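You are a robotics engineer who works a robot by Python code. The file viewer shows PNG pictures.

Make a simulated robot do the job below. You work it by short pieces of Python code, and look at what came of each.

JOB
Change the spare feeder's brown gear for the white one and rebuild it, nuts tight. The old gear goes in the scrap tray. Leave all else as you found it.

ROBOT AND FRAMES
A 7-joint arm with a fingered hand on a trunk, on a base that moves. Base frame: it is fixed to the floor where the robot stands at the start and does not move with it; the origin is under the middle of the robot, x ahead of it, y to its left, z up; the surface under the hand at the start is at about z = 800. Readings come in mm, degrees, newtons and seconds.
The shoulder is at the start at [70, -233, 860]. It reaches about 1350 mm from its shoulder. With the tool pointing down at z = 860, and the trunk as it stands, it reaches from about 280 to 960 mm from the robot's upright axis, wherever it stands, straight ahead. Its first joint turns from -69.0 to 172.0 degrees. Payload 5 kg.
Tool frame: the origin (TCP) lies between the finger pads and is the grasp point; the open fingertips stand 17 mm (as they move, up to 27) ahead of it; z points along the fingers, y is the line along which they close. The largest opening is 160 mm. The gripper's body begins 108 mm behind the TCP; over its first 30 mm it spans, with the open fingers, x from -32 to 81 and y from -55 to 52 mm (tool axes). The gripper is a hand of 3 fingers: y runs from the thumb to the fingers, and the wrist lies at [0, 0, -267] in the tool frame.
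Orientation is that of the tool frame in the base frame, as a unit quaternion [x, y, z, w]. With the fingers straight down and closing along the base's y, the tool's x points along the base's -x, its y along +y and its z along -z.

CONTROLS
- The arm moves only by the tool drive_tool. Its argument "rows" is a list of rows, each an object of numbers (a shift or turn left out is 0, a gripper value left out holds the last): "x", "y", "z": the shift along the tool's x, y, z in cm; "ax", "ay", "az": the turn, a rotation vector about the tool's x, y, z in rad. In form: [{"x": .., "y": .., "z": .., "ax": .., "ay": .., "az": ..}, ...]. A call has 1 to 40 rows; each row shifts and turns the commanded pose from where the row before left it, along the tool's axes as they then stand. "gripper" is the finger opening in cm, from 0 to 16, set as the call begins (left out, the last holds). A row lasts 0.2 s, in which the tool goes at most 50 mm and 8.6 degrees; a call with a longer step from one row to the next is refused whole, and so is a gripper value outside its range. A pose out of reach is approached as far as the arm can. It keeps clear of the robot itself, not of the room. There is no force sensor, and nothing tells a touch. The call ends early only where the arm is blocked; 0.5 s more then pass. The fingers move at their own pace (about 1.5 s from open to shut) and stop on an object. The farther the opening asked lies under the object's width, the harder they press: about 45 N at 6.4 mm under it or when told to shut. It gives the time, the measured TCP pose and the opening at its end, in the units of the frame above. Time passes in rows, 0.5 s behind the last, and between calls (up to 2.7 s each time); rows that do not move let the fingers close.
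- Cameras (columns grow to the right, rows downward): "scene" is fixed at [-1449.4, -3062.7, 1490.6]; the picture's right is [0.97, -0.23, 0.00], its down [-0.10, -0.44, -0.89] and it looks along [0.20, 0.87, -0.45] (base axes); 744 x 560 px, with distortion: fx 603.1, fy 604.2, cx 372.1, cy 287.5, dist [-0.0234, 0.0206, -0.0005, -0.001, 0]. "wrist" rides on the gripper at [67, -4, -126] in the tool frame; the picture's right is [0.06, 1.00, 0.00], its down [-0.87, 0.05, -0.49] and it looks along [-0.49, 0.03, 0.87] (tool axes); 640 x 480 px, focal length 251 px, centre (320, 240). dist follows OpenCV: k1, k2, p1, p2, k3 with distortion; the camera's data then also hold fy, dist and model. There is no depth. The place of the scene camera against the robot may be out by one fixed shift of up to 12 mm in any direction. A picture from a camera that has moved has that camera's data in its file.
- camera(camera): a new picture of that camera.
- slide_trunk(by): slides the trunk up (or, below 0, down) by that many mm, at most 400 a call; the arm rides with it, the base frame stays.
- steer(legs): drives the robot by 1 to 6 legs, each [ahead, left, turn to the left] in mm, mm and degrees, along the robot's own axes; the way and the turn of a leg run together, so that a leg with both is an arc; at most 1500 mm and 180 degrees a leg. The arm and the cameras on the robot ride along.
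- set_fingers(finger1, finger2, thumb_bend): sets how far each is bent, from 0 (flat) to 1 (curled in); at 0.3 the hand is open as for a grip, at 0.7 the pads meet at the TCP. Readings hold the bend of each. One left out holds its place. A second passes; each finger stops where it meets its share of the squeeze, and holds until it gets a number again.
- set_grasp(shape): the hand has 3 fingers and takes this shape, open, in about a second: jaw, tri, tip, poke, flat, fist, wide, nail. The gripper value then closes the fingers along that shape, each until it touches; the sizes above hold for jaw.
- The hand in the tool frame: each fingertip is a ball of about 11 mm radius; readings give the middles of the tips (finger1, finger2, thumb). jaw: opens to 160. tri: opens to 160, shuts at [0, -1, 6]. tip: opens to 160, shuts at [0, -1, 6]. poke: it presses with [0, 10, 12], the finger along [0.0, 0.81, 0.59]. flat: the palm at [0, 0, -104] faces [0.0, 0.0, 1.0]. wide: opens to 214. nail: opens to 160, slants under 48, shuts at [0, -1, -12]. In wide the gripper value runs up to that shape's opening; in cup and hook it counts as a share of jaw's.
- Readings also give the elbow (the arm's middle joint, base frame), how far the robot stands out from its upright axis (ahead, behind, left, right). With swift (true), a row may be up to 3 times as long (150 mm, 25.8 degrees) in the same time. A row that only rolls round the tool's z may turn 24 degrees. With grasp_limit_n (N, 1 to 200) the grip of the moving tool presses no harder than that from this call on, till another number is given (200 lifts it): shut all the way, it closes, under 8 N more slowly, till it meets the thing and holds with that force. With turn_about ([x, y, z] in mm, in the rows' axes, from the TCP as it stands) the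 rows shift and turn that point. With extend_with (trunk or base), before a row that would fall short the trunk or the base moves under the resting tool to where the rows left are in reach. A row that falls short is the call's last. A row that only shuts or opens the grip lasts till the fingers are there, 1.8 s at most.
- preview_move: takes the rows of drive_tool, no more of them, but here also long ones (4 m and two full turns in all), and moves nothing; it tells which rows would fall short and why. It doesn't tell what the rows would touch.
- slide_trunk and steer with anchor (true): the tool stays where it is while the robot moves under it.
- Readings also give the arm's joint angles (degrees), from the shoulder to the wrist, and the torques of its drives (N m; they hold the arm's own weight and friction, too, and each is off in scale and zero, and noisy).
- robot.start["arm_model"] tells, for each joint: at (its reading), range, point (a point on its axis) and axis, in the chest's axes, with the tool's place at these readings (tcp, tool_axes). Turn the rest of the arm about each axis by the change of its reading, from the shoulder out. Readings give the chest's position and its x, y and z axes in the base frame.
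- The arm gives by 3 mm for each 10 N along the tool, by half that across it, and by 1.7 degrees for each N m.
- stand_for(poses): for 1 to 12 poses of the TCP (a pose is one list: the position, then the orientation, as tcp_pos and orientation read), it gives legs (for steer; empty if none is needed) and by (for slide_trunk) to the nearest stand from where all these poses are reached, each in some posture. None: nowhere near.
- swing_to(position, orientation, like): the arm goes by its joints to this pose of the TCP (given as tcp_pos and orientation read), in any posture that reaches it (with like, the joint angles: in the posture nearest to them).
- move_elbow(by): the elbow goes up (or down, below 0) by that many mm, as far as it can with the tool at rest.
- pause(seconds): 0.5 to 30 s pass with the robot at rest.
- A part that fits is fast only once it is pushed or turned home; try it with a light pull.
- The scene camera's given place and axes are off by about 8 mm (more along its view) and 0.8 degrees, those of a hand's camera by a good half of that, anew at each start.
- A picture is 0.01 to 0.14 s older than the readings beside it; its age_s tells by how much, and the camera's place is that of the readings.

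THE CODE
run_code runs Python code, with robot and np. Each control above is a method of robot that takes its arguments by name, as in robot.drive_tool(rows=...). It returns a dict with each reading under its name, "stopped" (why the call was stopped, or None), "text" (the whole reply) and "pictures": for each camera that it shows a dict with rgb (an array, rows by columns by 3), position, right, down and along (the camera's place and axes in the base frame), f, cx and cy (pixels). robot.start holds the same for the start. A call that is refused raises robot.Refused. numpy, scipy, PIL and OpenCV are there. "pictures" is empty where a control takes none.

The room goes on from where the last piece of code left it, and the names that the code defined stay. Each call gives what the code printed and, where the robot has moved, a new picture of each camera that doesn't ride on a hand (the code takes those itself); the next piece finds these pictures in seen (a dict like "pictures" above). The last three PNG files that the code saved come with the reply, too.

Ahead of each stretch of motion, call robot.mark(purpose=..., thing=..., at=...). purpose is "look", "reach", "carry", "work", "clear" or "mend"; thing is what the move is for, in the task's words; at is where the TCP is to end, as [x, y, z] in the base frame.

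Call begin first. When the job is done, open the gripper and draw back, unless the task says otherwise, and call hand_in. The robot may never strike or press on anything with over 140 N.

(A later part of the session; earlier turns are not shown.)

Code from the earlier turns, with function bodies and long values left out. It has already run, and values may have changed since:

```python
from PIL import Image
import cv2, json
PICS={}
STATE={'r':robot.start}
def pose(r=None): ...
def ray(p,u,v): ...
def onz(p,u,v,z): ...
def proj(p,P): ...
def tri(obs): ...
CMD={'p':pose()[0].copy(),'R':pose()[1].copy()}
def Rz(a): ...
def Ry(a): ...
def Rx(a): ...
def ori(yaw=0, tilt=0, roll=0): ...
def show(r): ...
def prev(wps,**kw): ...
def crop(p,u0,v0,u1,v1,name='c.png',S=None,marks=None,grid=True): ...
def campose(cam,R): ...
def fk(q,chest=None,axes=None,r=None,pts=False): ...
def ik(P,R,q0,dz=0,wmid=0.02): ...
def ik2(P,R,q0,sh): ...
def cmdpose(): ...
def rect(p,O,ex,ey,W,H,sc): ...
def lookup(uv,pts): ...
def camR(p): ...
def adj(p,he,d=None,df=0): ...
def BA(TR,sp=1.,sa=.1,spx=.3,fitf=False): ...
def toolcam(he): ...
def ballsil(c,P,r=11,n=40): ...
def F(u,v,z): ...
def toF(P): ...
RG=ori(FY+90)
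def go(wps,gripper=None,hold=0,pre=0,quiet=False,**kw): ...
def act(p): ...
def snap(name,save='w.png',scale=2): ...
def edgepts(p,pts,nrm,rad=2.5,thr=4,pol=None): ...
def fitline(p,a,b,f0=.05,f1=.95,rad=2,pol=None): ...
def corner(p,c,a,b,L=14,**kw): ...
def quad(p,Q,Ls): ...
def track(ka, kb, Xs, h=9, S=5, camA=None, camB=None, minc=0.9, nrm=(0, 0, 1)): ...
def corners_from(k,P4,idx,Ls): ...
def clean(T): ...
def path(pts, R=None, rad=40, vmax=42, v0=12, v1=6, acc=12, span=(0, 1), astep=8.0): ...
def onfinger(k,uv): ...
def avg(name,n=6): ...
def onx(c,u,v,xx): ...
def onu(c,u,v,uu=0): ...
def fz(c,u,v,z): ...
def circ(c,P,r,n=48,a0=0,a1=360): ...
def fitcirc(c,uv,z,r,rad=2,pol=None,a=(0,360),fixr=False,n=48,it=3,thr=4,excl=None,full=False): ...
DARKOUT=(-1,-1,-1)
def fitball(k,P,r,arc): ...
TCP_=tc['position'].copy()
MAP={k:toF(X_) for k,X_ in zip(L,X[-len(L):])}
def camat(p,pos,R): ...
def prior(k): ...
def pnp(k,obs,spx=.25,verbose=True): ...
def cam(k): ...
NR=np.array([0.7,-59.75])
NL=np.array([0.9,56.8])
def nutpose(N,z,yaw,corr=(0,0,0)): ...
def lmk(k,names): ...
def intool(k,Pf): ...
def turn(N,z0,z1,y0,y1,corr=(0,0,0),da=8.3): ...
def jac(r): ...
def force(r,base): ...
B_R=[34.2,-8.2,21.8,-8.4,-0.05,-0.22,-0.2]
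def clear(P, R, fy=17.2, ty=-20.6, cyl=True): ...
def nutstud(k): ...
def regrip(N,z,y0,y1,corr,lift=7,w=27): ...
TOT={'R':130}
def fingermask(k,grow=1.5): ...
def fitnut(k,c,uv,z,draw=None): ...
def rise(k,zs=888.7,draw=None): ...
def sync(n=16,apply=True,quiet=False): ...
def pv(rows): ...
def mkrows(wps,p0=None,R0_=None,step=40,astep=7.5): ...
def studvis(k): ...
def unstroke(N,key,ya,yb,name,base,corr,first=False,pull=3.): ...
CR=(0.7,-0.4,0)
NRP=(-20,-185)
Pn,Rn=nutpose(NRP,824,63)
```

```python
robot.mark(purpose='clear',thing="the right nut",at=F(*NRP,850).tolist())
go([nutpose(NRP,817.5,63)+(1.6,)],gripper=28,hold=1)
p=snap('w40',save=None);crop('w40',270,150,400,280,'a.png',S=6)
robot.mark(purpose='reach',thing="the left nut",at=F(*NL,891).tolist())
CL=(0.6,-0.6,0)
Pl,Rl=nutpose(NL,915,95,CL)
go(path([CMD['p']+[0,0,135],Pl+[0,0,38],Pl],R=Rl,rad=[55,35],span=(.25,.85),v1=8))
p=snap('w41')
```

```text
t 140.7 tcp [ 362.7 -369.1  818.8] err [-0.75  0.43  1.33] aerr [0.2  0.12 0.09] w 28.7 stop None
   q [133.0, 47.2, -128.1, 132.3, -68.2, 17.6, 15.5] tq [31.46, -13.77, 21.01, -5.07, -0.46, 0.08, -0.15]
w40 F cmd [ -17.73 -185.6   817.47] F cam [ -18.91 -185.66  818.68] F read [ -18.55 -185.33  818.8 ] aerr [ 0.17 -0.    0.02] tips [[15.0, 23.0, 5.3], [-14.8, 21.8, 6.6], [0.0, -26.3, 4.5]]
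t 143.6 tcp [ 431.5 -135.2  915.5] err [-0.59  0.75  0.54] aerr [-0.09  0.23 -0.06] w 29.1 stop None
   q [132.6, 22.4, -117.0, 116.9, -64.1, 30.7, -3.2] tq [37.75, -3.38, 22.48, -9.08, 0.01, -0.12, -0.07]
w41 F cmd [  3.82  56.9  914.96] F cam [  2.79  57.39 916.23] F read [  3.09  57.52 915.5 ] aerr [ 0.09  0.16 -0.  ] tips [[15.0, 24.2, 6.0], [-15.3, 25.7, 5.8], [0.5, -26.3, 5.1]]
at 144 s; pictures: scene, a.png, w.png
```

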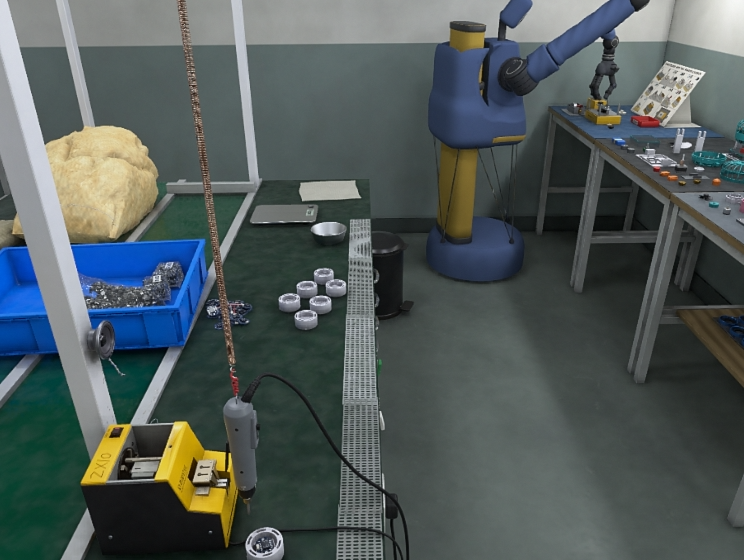

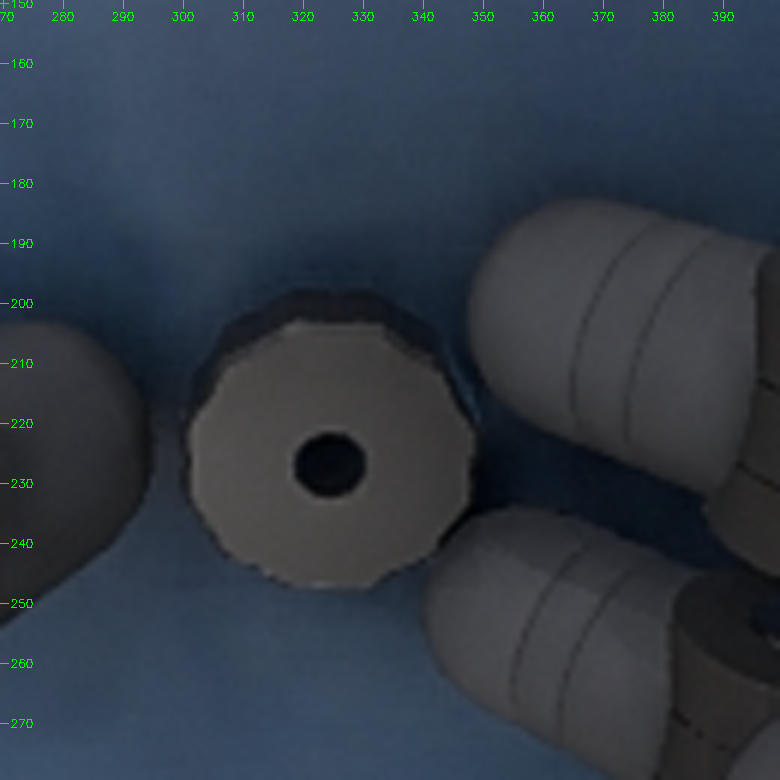

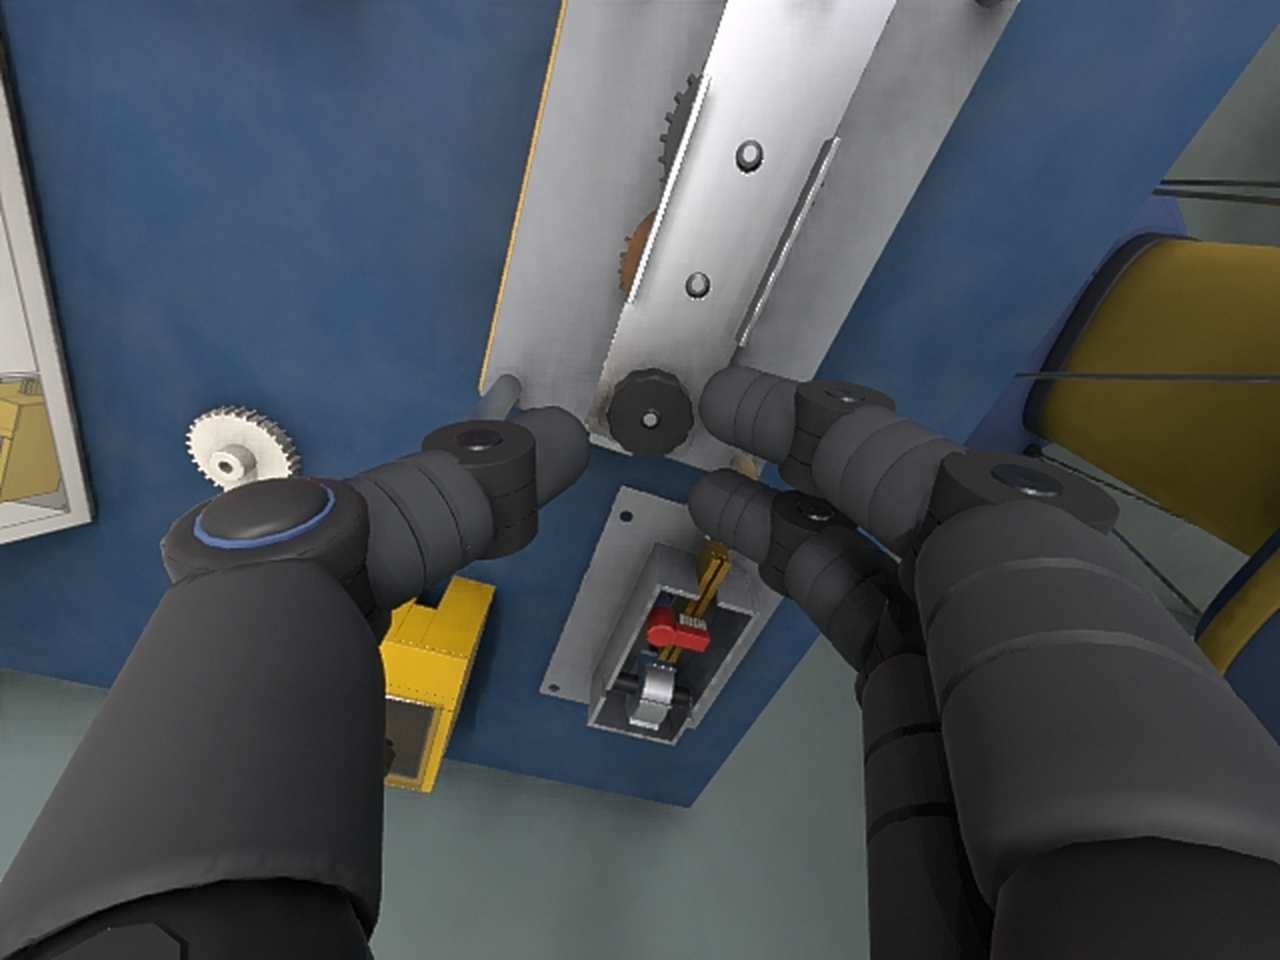

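```python
def toolc(k):
    return camat(PICS[k],np.zeros(3),np.diag([1.,-1,-1]))   # frame: tool axes with y,z flipped
def intoolz(k,uv,zt):
    P=onz(toolc(k),*uv,-zt);return P*[1,-1,-1]
def nuttool(k,uv,zt):
    c=toolc(k);P,ap,an=fitnut(k,c,uv,-zt);uvc=proj(c,P)[0]
    # depth from the known size
    zc=TCP_[2];z2=zc+(zt-zc)*12.9/ap
    return intoolz(k,uvc,zt),intoolz(k,uvc,z2),an
print(nuttool('w41',(325,209.5),28),nuttool('w40',(324.5,227),4),nuttool('w18',(324,227),6.8),nuttool('w22',(324.5,227),4.5))
sync()
go([nutpose(NL,900,95,CL),nutpose(NL,893,95,CL),nutpose(NL,890,95,CL)],gripper=27)
p=snap('w42',save=None);avg('w42',2);crop('w42',270,150,400,280,'a.png',S=6);print(nuttool('w42',(325,227),3.5));rise('w42')
B_L=[38,-3.5,22.5,-8.6,0,-0.1,-0.1];print(force(STATE['r'],B_L))
```

```text
(array([ 1.14,  2.47, 28.  ]), array([ 3.28,  2.24, 22.79]), np.float64(29.087100518123535)) (array([0.24, 2.16, 4.  ]), array([-0.16,  2.2 ,  4.8 ]), np.float64(17.291145481082772)) (array([-1.16,  1.99,  6.8 ]), array([-0.92,  1.97,  6.33]), np.float64(16.89065144982329)) (array([-0.  ,  2.18,  4.5 ]), array([-0.2 ,  2.2 ,  4.89]), np.float64(26.925507819455554))
sync: cmd-mine F [-0.   -0.03 -0.03] [0.02 0.02 0.01] tips [[15.0, 24.0, 6.0], [-15.0, 24.9, 5.9], [0.1, -25.9, 5.1]] rms 0.27
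t 144.6 tcp [ 429.8 -136.5  891.5] err [-2.28 -0.52  1.47] aerr [-0.17  0.31 -0.06] w 26.0 stop None
   q [130.6, 22.2, -117.4, 117.6, -63.6, 28.3, -2.5] tq [35.57, -4.64, 20.1, -6.89, -0.08, 0.13, -0.15]
w42 F cmd [  3.81  56.87 890.03] F cam [  1.9   56.3  891.94] F read [  1.68  55.91 891.5 ] aerr [-0.    0.26 -0.04] tips [[14.9, 22.4, 5.6], [-15.0, 24.0, 5.8], [0.0, -25.1, 5.0]]
[73, 84, 77]
(array([1.09, 1.94, 3.5 ]), array([ 3.44,  1.71, -1.26]), np.float64(28.92790408810755))
w42 outline-stud px [ 0.01 -0.91] rise mm -1.09 apothem 13.37 angle 4.2
[-0.78 -0.48 -5.38]
at 145 s; pictures: scene, a.png
```

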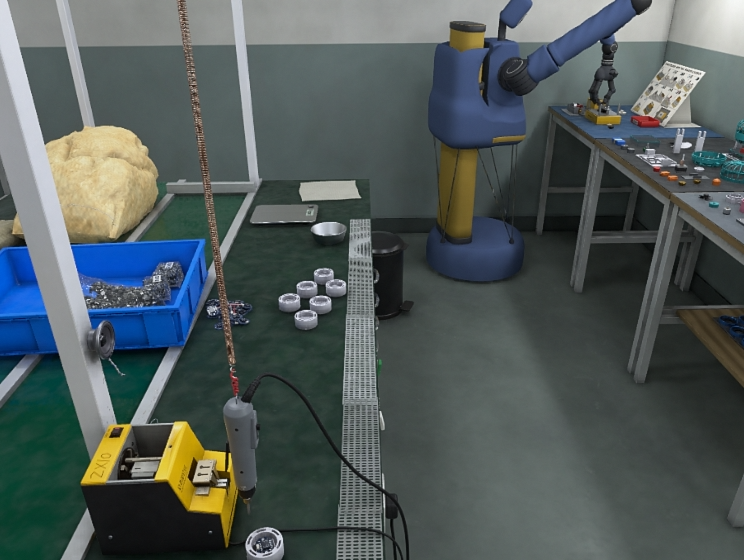

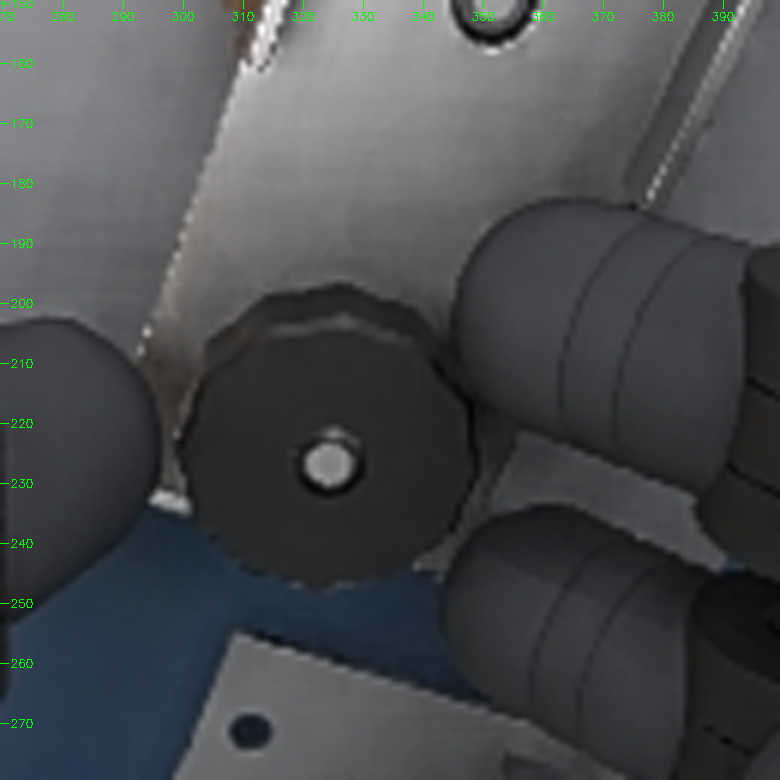

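```python
robot.mark(purpose='work',thing="unscrew the left nut",at=F(*NL,895).tolist())
TOT['L']=0
f,n=unstroke(NL,'L',95,245,'w43',B_L,CL,first=True,pull=1.2)
print(STATE['r']['joint angles'])
if np.hypot(*f[:2])<9:
    crop('w43',270,150,400,280,'b.png',S=6)
    f,n=unstroke(NL,'L',95,245,'w44',B_L,CL,pull=1.2)
```

```text
w43 F cmd [ -0.86  56.74 891.43] F cam [ -0.83  56.74 890.53] F read [ -2.13  54.54 891.2 ] aerr [0.23 0.2  0.17] tips [[15.4, 17.4, 5.0], [-15.6, 16.3, 4.4], [0.0, -20.3, 4.0]]
total 150 force [ 5.8   2.2  -1.29] stud px 44 t7 -0.12
w43 stud [325.1  227.42] 2.12 hole [325.22 227.58] 3.35 d [0.11 0.15]
[139.7, 17.1, -129.8, 119.0, -48.6, 31.5, -149.0]
w44 F cmd [ -0.79  56.8  891.73] F cam [ -1.66  55.76 891.51] F read [ -1.5   53.95 891.9 ] aerr [-0.16  0.08  0.03] tips [[15.3, 18.6, 6.1], [-14.5, 17.6, 6.3], [-0.1, -18.8, 3.6]]
total 300 force [ 6.8   3.39 -4.01] stud px 45 t7 0.01
w44 stud [326.43 225.18] 2.16 hole [326.46 225.48] 3.37 d [0.04 0.3 ]
at 158 s; pictures: scene, b.png, a.png
```

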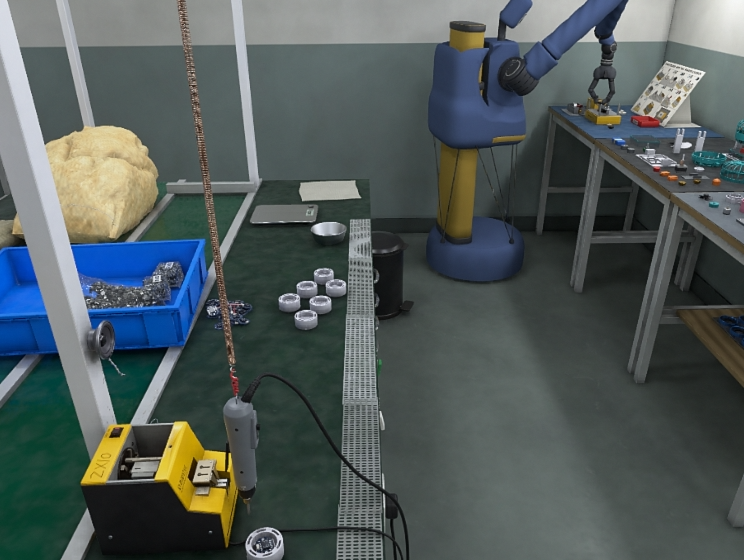

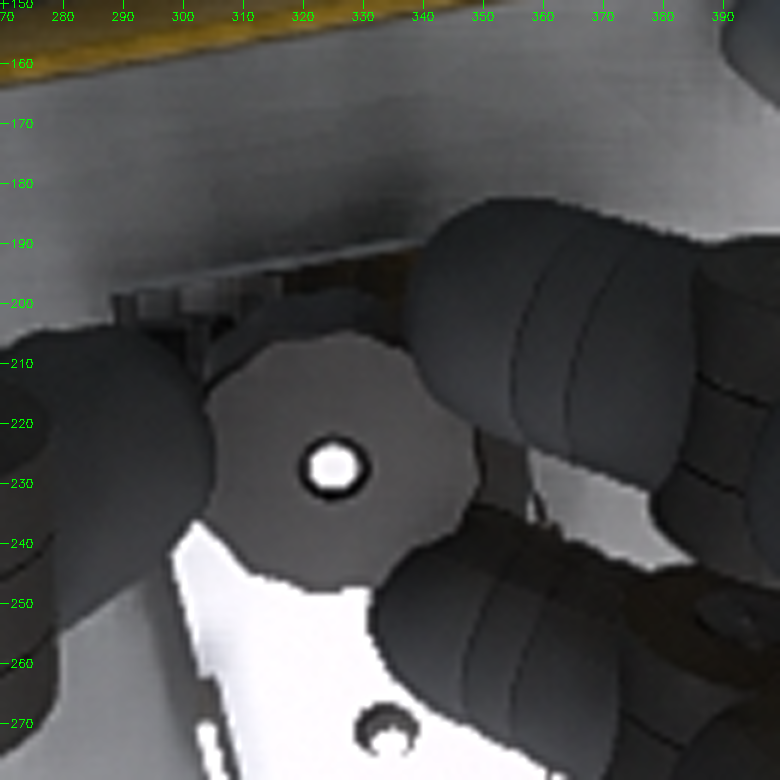

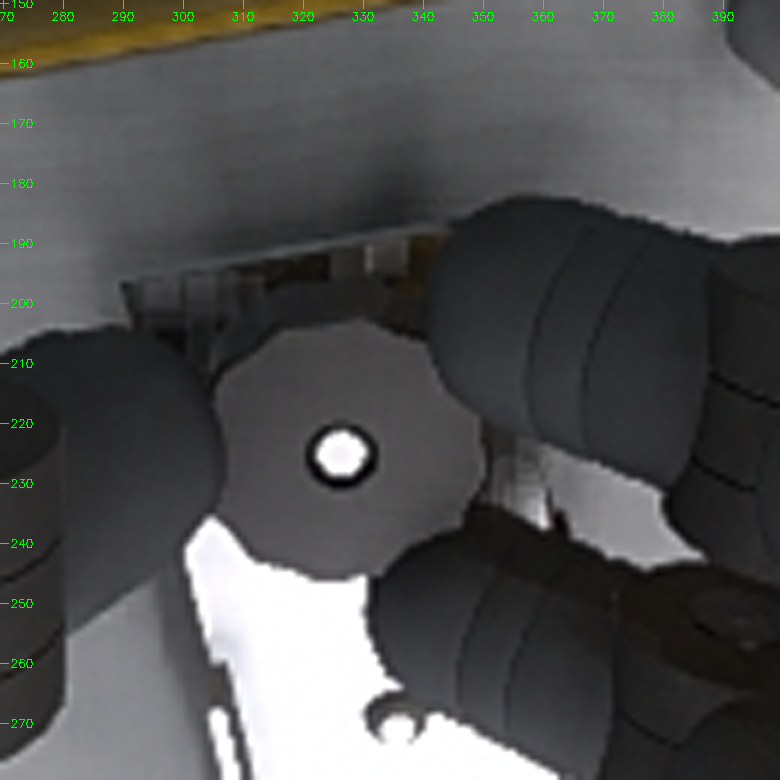

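```python
CL=(0.4,-1.0,0)
for i in range(8):
    last=TOT['L']>=1300
    f,n=unstroke(NL,'L',95,245,'w45_%d'%i,B_L,CL,pull=3.6 if last else 1.6)
    if n<25 or np.hypot(*f[:2])>12 or abs(f[2])>20: break
    if i%3==2: sync()
```

```text
w45_0 F cmd [ -1.07  56.34 892.43] F cam [ -2.54  57.33 892.07] F read [ -1.15  56.78 889.9 ] aerr [-0.14  0.05  0.1 ] tips [[15.6, 18.4, 6.9], [-14.8, 17.3, 4.8], [-0.5, -19.7, 4.5]]
total 450 force [3.19 2.43 1.81] stud px 43 t7 -0.19
w45_0 stud [326.01 226.9 ] 2.1 hole [326.01 227.46] 3.4 d [-0.    0.57]
w45_1 F cmd [ -1.02  56.41 892.83] F cam [ -1.07  56.96 891.59] F read [ -1.6   55.97 892.8 ] aerr [-0.15 -0.17  0.18] tips [[14.8, 17.6, 6.5], [-14.8, 17.5, 5.7], [0.1, -20.5, 3.7]]
total 600 force [ 1.67 -1.64 -0.1 ] stud px 44 t7 -0.06
w45_1 stud [326.15 226.39] 2.09 hole [326.2  227.15] 3.42 d [0.06 0.75]
w45_2 F cmd [ -1.02  56.32 893.13] F cam [ -1.44  57.45 893.46] F read [ -1.74  54.62 891.9 ] aerr [-0.35  0.19  0.2 ] tips [[14.9, 18.4, 5.9], [-14.5, 16.1, 6.2], [0.6, -19.8, 4.3]]
total 750 force [3.31 6.14 0.39] stud px 46 t7 -0.19
w45_2 stud [325.88 226.05] 2.12 hole [325.9  226.97] 3.5 d [0.02 0.93]
sync: cmd-mine F [ 0.01 -0.04  0.05] [-0.01 -0.01  0.  ] tips [[15.0, 17.9, 6.1], [-15.0, 16.0, 6.0], [0.2, -20.0, 4.0]] rms 0.25
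w45_3 F cmd [ -1.01  56.31 893.48] F cam [ -1.07  58.01 892.72] F read [ -1.34  56.23 892.  ] aerr [-0.14  0.15  0.36] tips [[15.0, 18.0, 6.0], [-15.2, 18.1, 5.6], [-0.1, -19.9, 4.2]]
total 900 force [3.67 2.5  2.52] stud px 46 t7 -0.14
w45_3 stud [326.16 227.24] 2.17 hole [326.26 228.46] 3.52 d [0.1  1.22]
w45_4 F cmd [ -1.06  56.33 893.78] F cam [ -0.32  56.39 892.63] F read [ -0.99  55.48 893.3 ] aerr [-0.29  0.26  0.14] tips [[14.6, 17.4, 6.7], [-15.0, 17.0, 6.4], [0.1, -20.2, 4.6]]
total 1050 force [3.05 4.17 1.89] stud px 42 t7 -0.16
w45_4 stud [325.49 225.13] 2.08 hole [325.59 226.54] 3.54 d [0.1  1.42]
w45_5 F cmd [ -1.03  56.42 894.18] F cam [ -1.27  55.81 893.89] F read [ -1.54  55.68 893.5 ] aerr [-0.17  0.25  0.26] tips [[14.7, 17.5, 5.4], [-15.6, 16.5, 5.5], [0.0, -20.1, 4.0]]
total 1200 force [ 2.47  1.22 -0.31] stud px 40 t7 -0.11
w45_5 stud [325.29 225.52] 2.03 hole [325.39 227.3 ] 3.54 d [0.1  1.78]
sync: cmd-mine F [-0.01  0.02 -0.04] [-0.   -0.   -0.02] tips [[15.0, 18.0, 6.0], [-15.0, 17.0, 6.0], [0.1, -20.0, 4.0]] rms 0.26
w45_6 F cmd [ -1.02  56.41 894.44] F cam [ -1.86  57.64 893.4 ] F read [ -1.7   56.46 893.3 ] aerr [-0.04  0.13  0.19] tips [[14.4, 18.1, 5.6], [-14.7, 18.1, 6.6], [0.5, -19.1, 3.3]]
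total 1350 force [3.03 1.7  0.39] stud px 37 t7 -0.13
w45_6 stud [326.6  225.36] 1.99 hole [326.65 227.32] 3.55 d [0.05 1.96]
w45_7 F cmd [ -0.99  56.4  896.84] F cam [ -1.81  58.5  896.49] F read [ -1.68  57.38 895.9 ] aerr [0.15 0.36 0.41] tips [[14.9, 17.1, 5.7], [-14.4, 19.8, 6.5], [0.3, -18.2, 3.8]]
total 1500 force [ 1.79 -2.06 -3.07] stud px 1 t7 0.14
w45_7 stud [325.16 227.28] 0.56 hole [326.32 227.1 ] 2.26 d [ 1.16 -0.18]
at 227 s; pictures: scene, a.png
```

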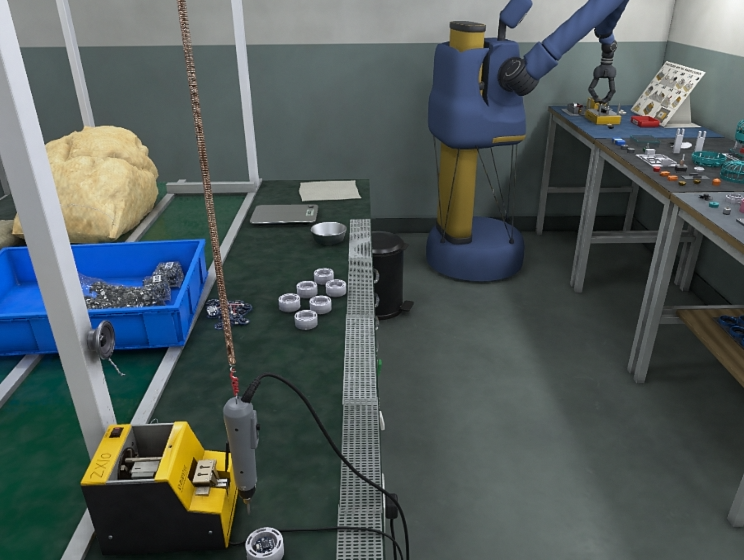

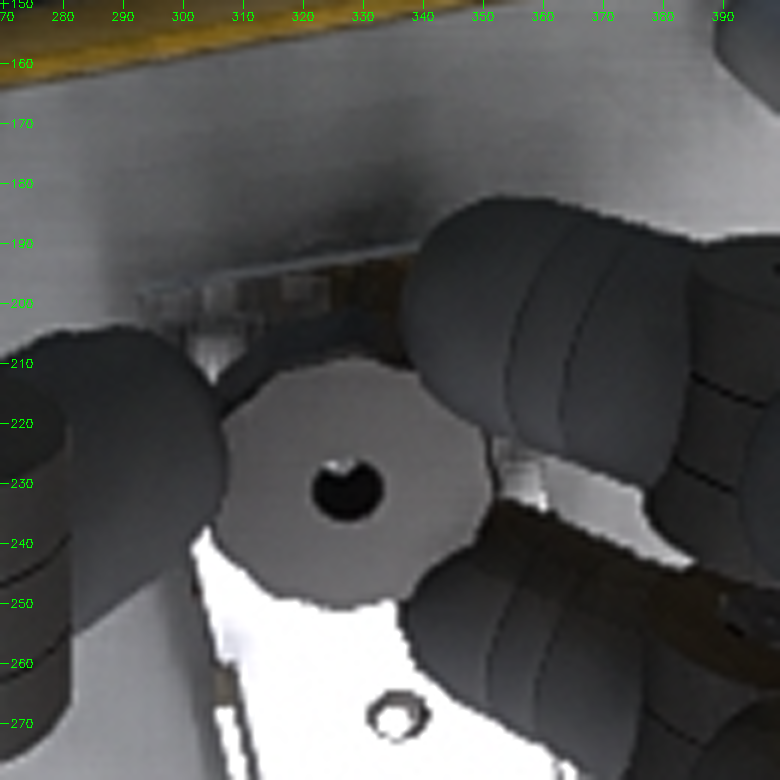

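```python
NLP=(55,-200)
robot.mark(purpose='carry',thing="the left nut",at=F(*NLP,818).tolist())
r=go([nutpose(NL,900,245,CL),nutpose(NL,904,245,CL),nutpose(NL,910,245,CL),nutpose(NL,922,245,CL)]);print(force(r,B_L))
p=snap('w46');crop('w46',270,150,400,280,'a.png',S=6)
```

```text
t 228.4 tcp [ 427.7 -136.4  922.3] err [ 0.42 -0.9   0.26] aerr [0.14 0.22 0.09] w 17.7 stop None
   q [141.4, 18.0, -128.1, 117.9, -50.9, 34.5, -150.2] tq [35.48, -2.79, 18.94, -12.01, -0.17, 0.07, -0.06]
[ 0.37 -0.82 -2.04]
w46 F cmd [ -0.99  56.4  922.04] F cam [ -0.61  57.77 923.68] F read [ -0.4  55.6 922.3] aerr [0.14 0.3  0.22] tips [[14.9, 17.1, 5.7], [-14.7, 19.4, 5.8], [0.3, -18.2, 3.8]]
at 228 s; pictures: scene, w.png, a.png
```

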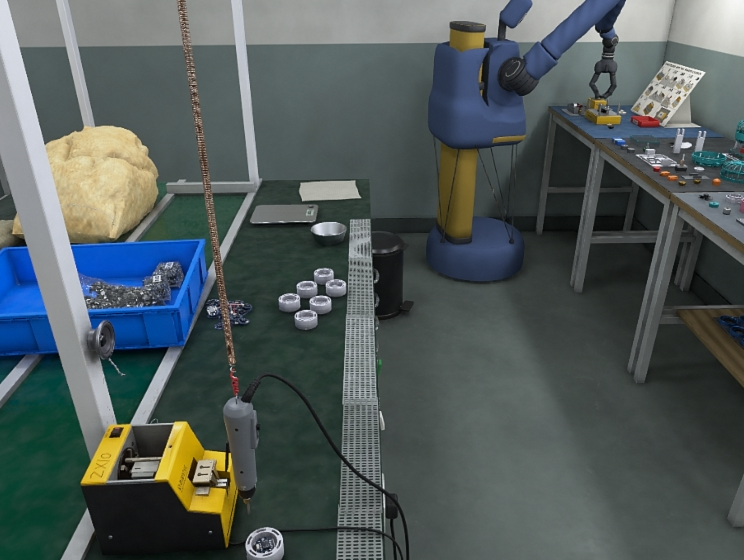

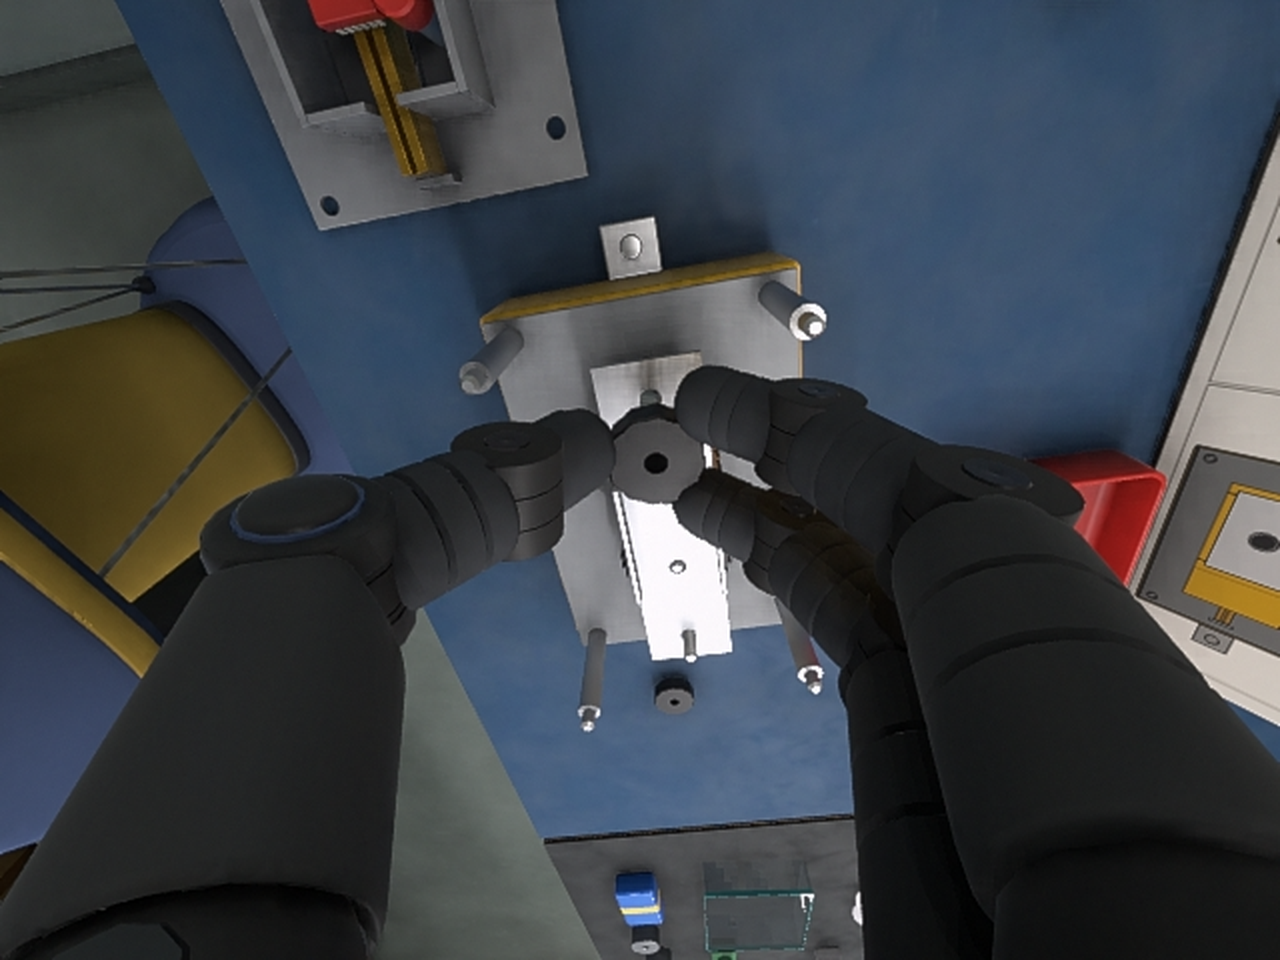

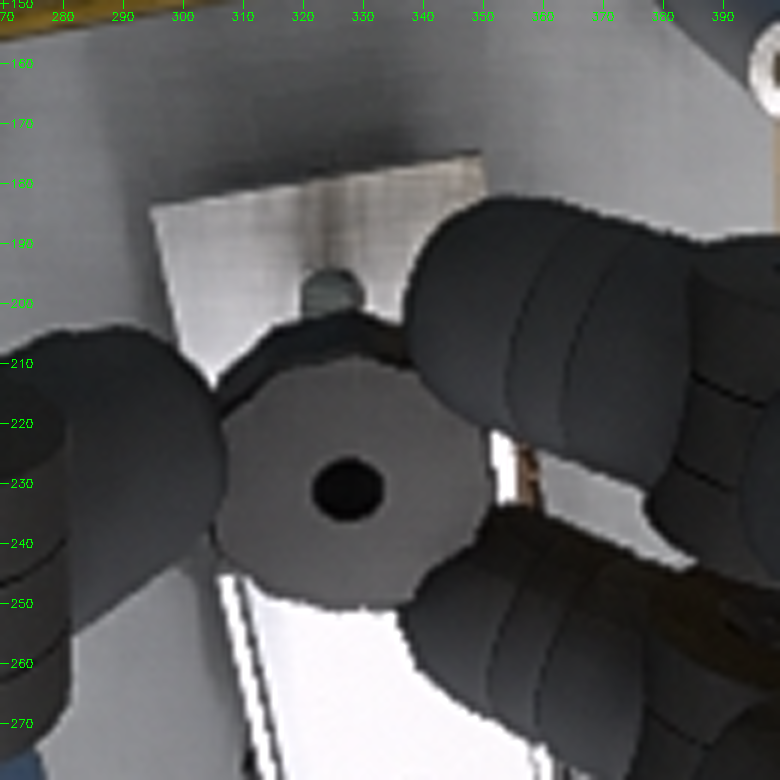

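```python
Pn,Rn=nutpose(NLP,826,150)
go(path([CMD['p']+[0,0,28],Pn+[0,0,120],Pn],R=Rn,rad=[22,45],v0=10,span=(.05,.85))+[nutpose(NLP,820,150),nutpose(NLP,816.3,150)])
p=snap('w47',save=None);crop('w47',270,150,400,280,'b.png',S=6)
```

```text
t 232.4 tcp [ 433.3 -397.3  817.2] err [ 0.19 -1.49  0.94] aerr [ 0.14  0.08 -0.13] w 17.8 stop None
   q [131.0, 46.5, -129.3, 122.5, -69.3, 18.5, -80.5] tq [31.19, -13.36, 21.92, -2.89, 0.1, 0.01, -0.13]
w47 F cmd [  55.73 -197.72  816.26] F cam [  54.71 -199.01  817.15] F read [  56.21 -199.15  817.2 ] aerr [0.08 0.1  0.  ] tips [[14.5, 17.1, 4.8], [-14.7, 19.4, 5.8], [0.3, -18.2, 3.8]]
at 232 s; pictures: scene, b.png
```

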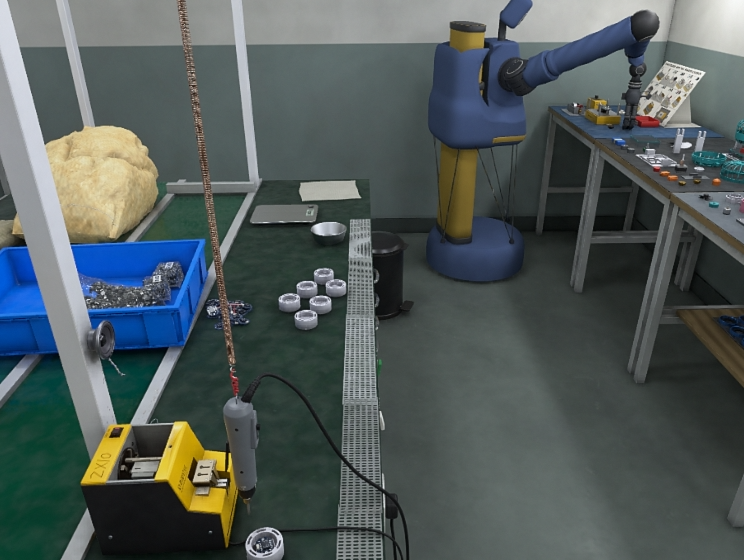

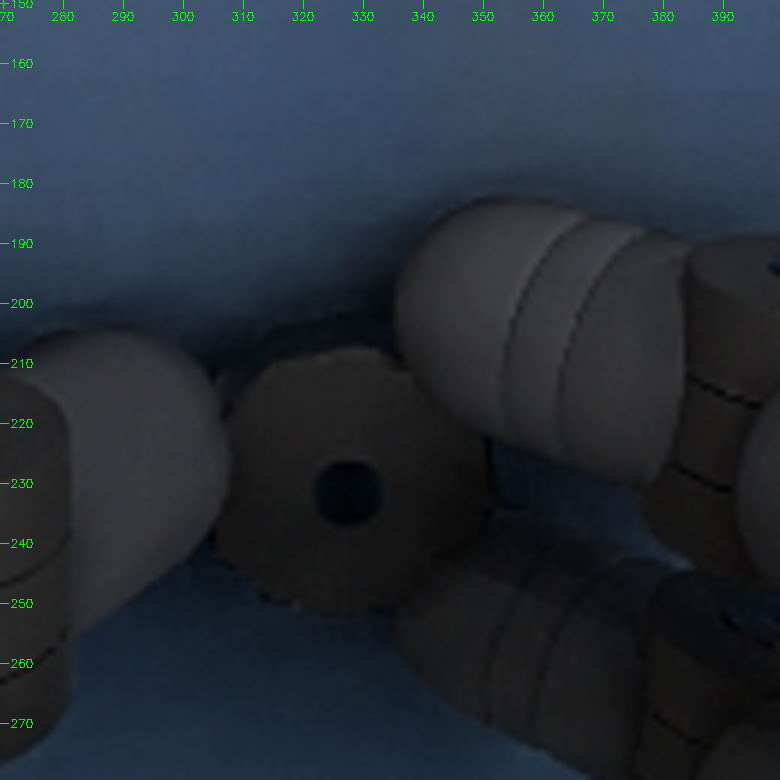

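```python
robot.mark(purpose='clear',thing="the left nut",at=F(*NLP,850).tolist())
go([nutpose(NLP,817.5,150)],gripper=28,hold=1)
p=snap('w48',save=None);crop('w48',270,150,400,280,'a.png',S=6)
robot.mark(purpose='reach',thing="the bridge plate",at=F(1,-1.5,887).tolist())
go(path([CMD['p']+[0,0,135],F(1,-2,960),F(1,-2,920)],R=RG,rad=[55,35],span=(.2,.85),v1=8),gripper=52,pre=0) if False else None
wp=path([CMD['p']+[0,0,135],F(1,-2,960),F(1,-2,920)],R=RG,rad=[55,35],span=(.2,.85),v1=8)
go(wp,gripper=50)
p=snap('w49');avg('w49',3)
```

```text
t 233.3 tcp [ 433.9 -395.9  817.3] err [ 0.79 -0.09 -0.16] aerr [ 0.14  0.08 -0.13] w 25.7 stop None
   q [130.8, 46.4, -129.2, 122.4, -69.3, 18.5, -80.4] tq [32.94, -12.98, 21.79, -4.04, -0.09, -0.1, -0.07]
w48 F cmd [  55.73 -197.72  817.46] F cam [  56.2  -196.93  818.49] F read [  56.53 -197.66  817.3 ] aerr [0.18 0.1  0.08] tips [[15.3, 20.3, 4.8], [-15.4, 23.4, 5.2], [0.5, -21.6, 4.7]]
t 237.0 tcp [ 417.6 -193.4  920.8] err [-0.22 -0.23  0.76] aerr [ 0.   -0.   -0.15] w 50.5 stop None
   q [132.4, 28.9, -115.6, 120.5, -68.5, 29.5, 9.7] tq [37.84, -6.6, 23.8, -8.18, -0.15, 0.01, -0.1]
w49 F cmd [  1.03  -2.01 920.04] F cam [  1.21  -1.61 922.19] F read [  0.86  -2.28 920.8 ] aerr [ 0.08 -0.03 -0.03] tips [[14.6, 35.9, 5.8], [-15.0, 35.9, 6.3], [-0.5, -36.9, 5.1]]
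[78, 77, 76, 77]
at 237 s; pictures: scene, a.png, w.png
```

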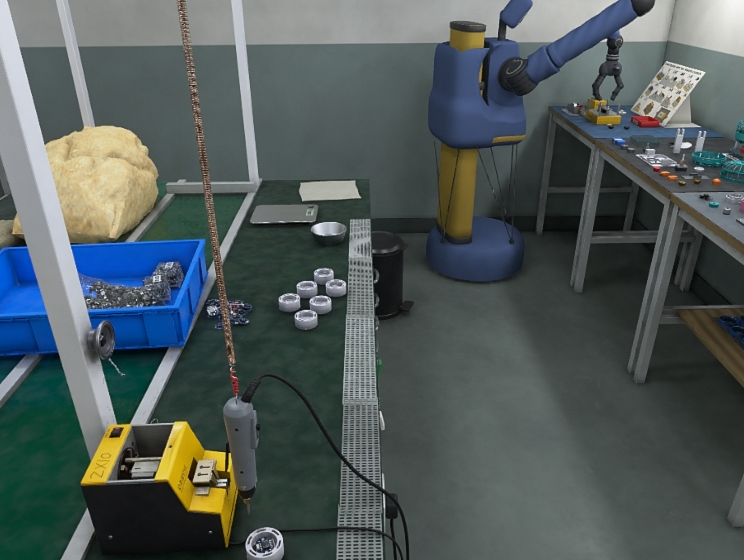

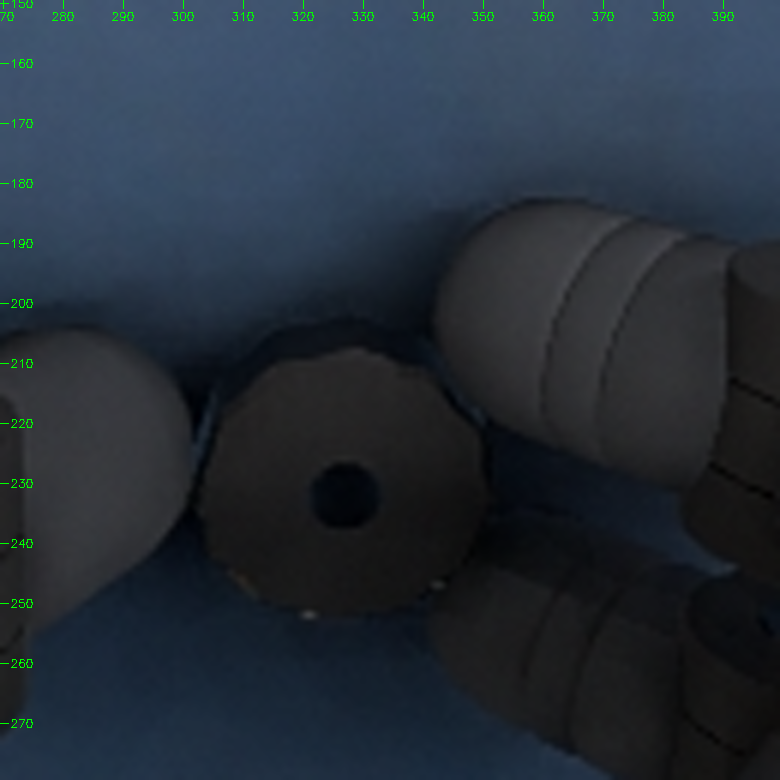

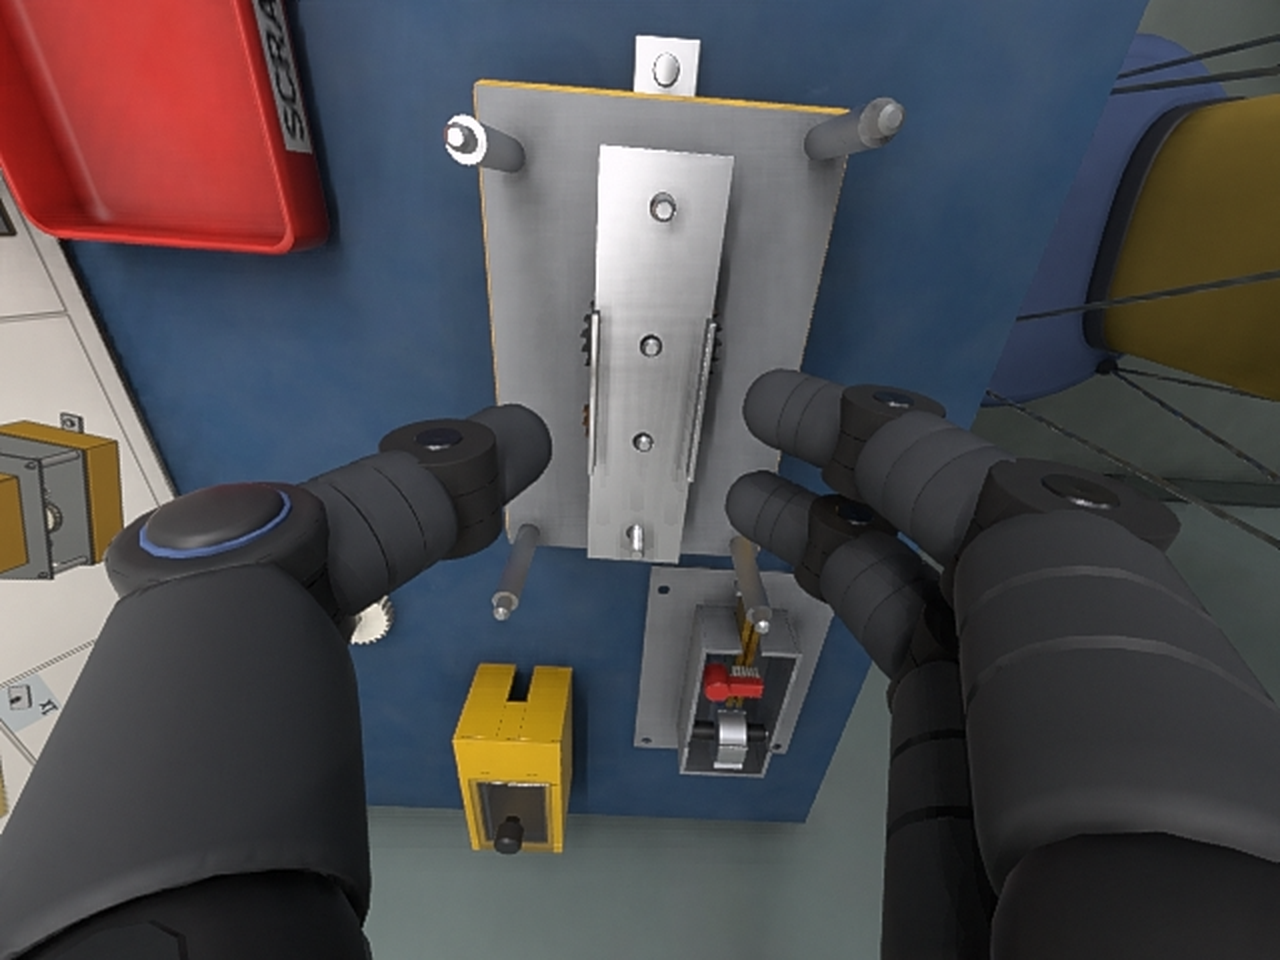

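```python
MAP.update(pinNR=np.array([-49.6,-81.3,902]),pinFR=np.array([51,-71.3,902]),pinNL=np.array([-49.6,78.6,902]),pinFL=np.array([51,78.8,902]),
  axK=np.array([.6,-18.9,878]),axB=np.array([.6,16,878]),rivR=np.array([.7,-104,803]),rivL=np.array([.7,101.5,803]))
def sheet(items,name='a.png',h=14,S=9,cols=5):
    tiles=[]
    for k,lab,uv in items:
        im=cv2.copyMakeBorder(PICS[k]['rgb'],40,40,40,40,cv2.BORDER_CONSTANT);u,v=np.round(uv).astype(int)
        t=cv2.resize(im[v+40-h:v+41+h,u+40-h:u+41+h],None,fx=S,fy=S,interpolation=cv2.INTER_CUBIC).copy()
        cv2.drawMarker(t,(int((uv[0]-u+h+.5)*S),int((uv[1]-v+h+.5)*S)),(255,0,255),cv2.MARKER_CROSS,9,1)
        cv2.putText(t,'%s %s %.1f,%.1f'%(k,lab,*uv),(2,12),0,.42,(0,255,0),1);tiles.append(t)
    while len(tiles)%cols: tiles.append(tiles[0]*0)
    Image.fromarray(np.vstack([np.hstack(tiles[i:i+cols]) for i in range(0,len(tiles),cols)])).save(name)
VIS=dict(w49=['pinNR','pinFR','pinNL','pinFL','studR','studL','axK','axB','rivR'],w46=['pinNR','pinFR','pinNL','pinFL','studR','axK','rivL'],w38=['pinNR','pinFR','pinFL','studL','axB','rivR'],w16=['pinNR','pinNL','pinFL','studL','axK','axB','rivL'],w17=['pinNR','pinFL','studL','studR','axK','axB'],w23=['pinNR','pinFR','studL','studR','axK','axB'],w41=['studL','axK','axB'])
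OB={}
for k,ns in VIS.items():
    c=cam(k)
    for n in ns:
        P=F(*MAP[n]);uv=proj(c,P)[0]
        try: q,r_=fitcirc(c,uv,P[2],5 if n.startswith('riv') else 2.05,rad=2.5,pol=None if n.startswith('riv') else DARKOUT,fixr=not n.startswith('riv'))
        except Exception as e: q=uv
        OB[k,n]=q
it=[(k,n,q) for (k,n),q in OB.items()]
sheet(it[:24],'a.png',cols=6);sheet(it[24:],'b.png',cols=6)
```

```text
at 237 s; pictures: a.png, b.png
```

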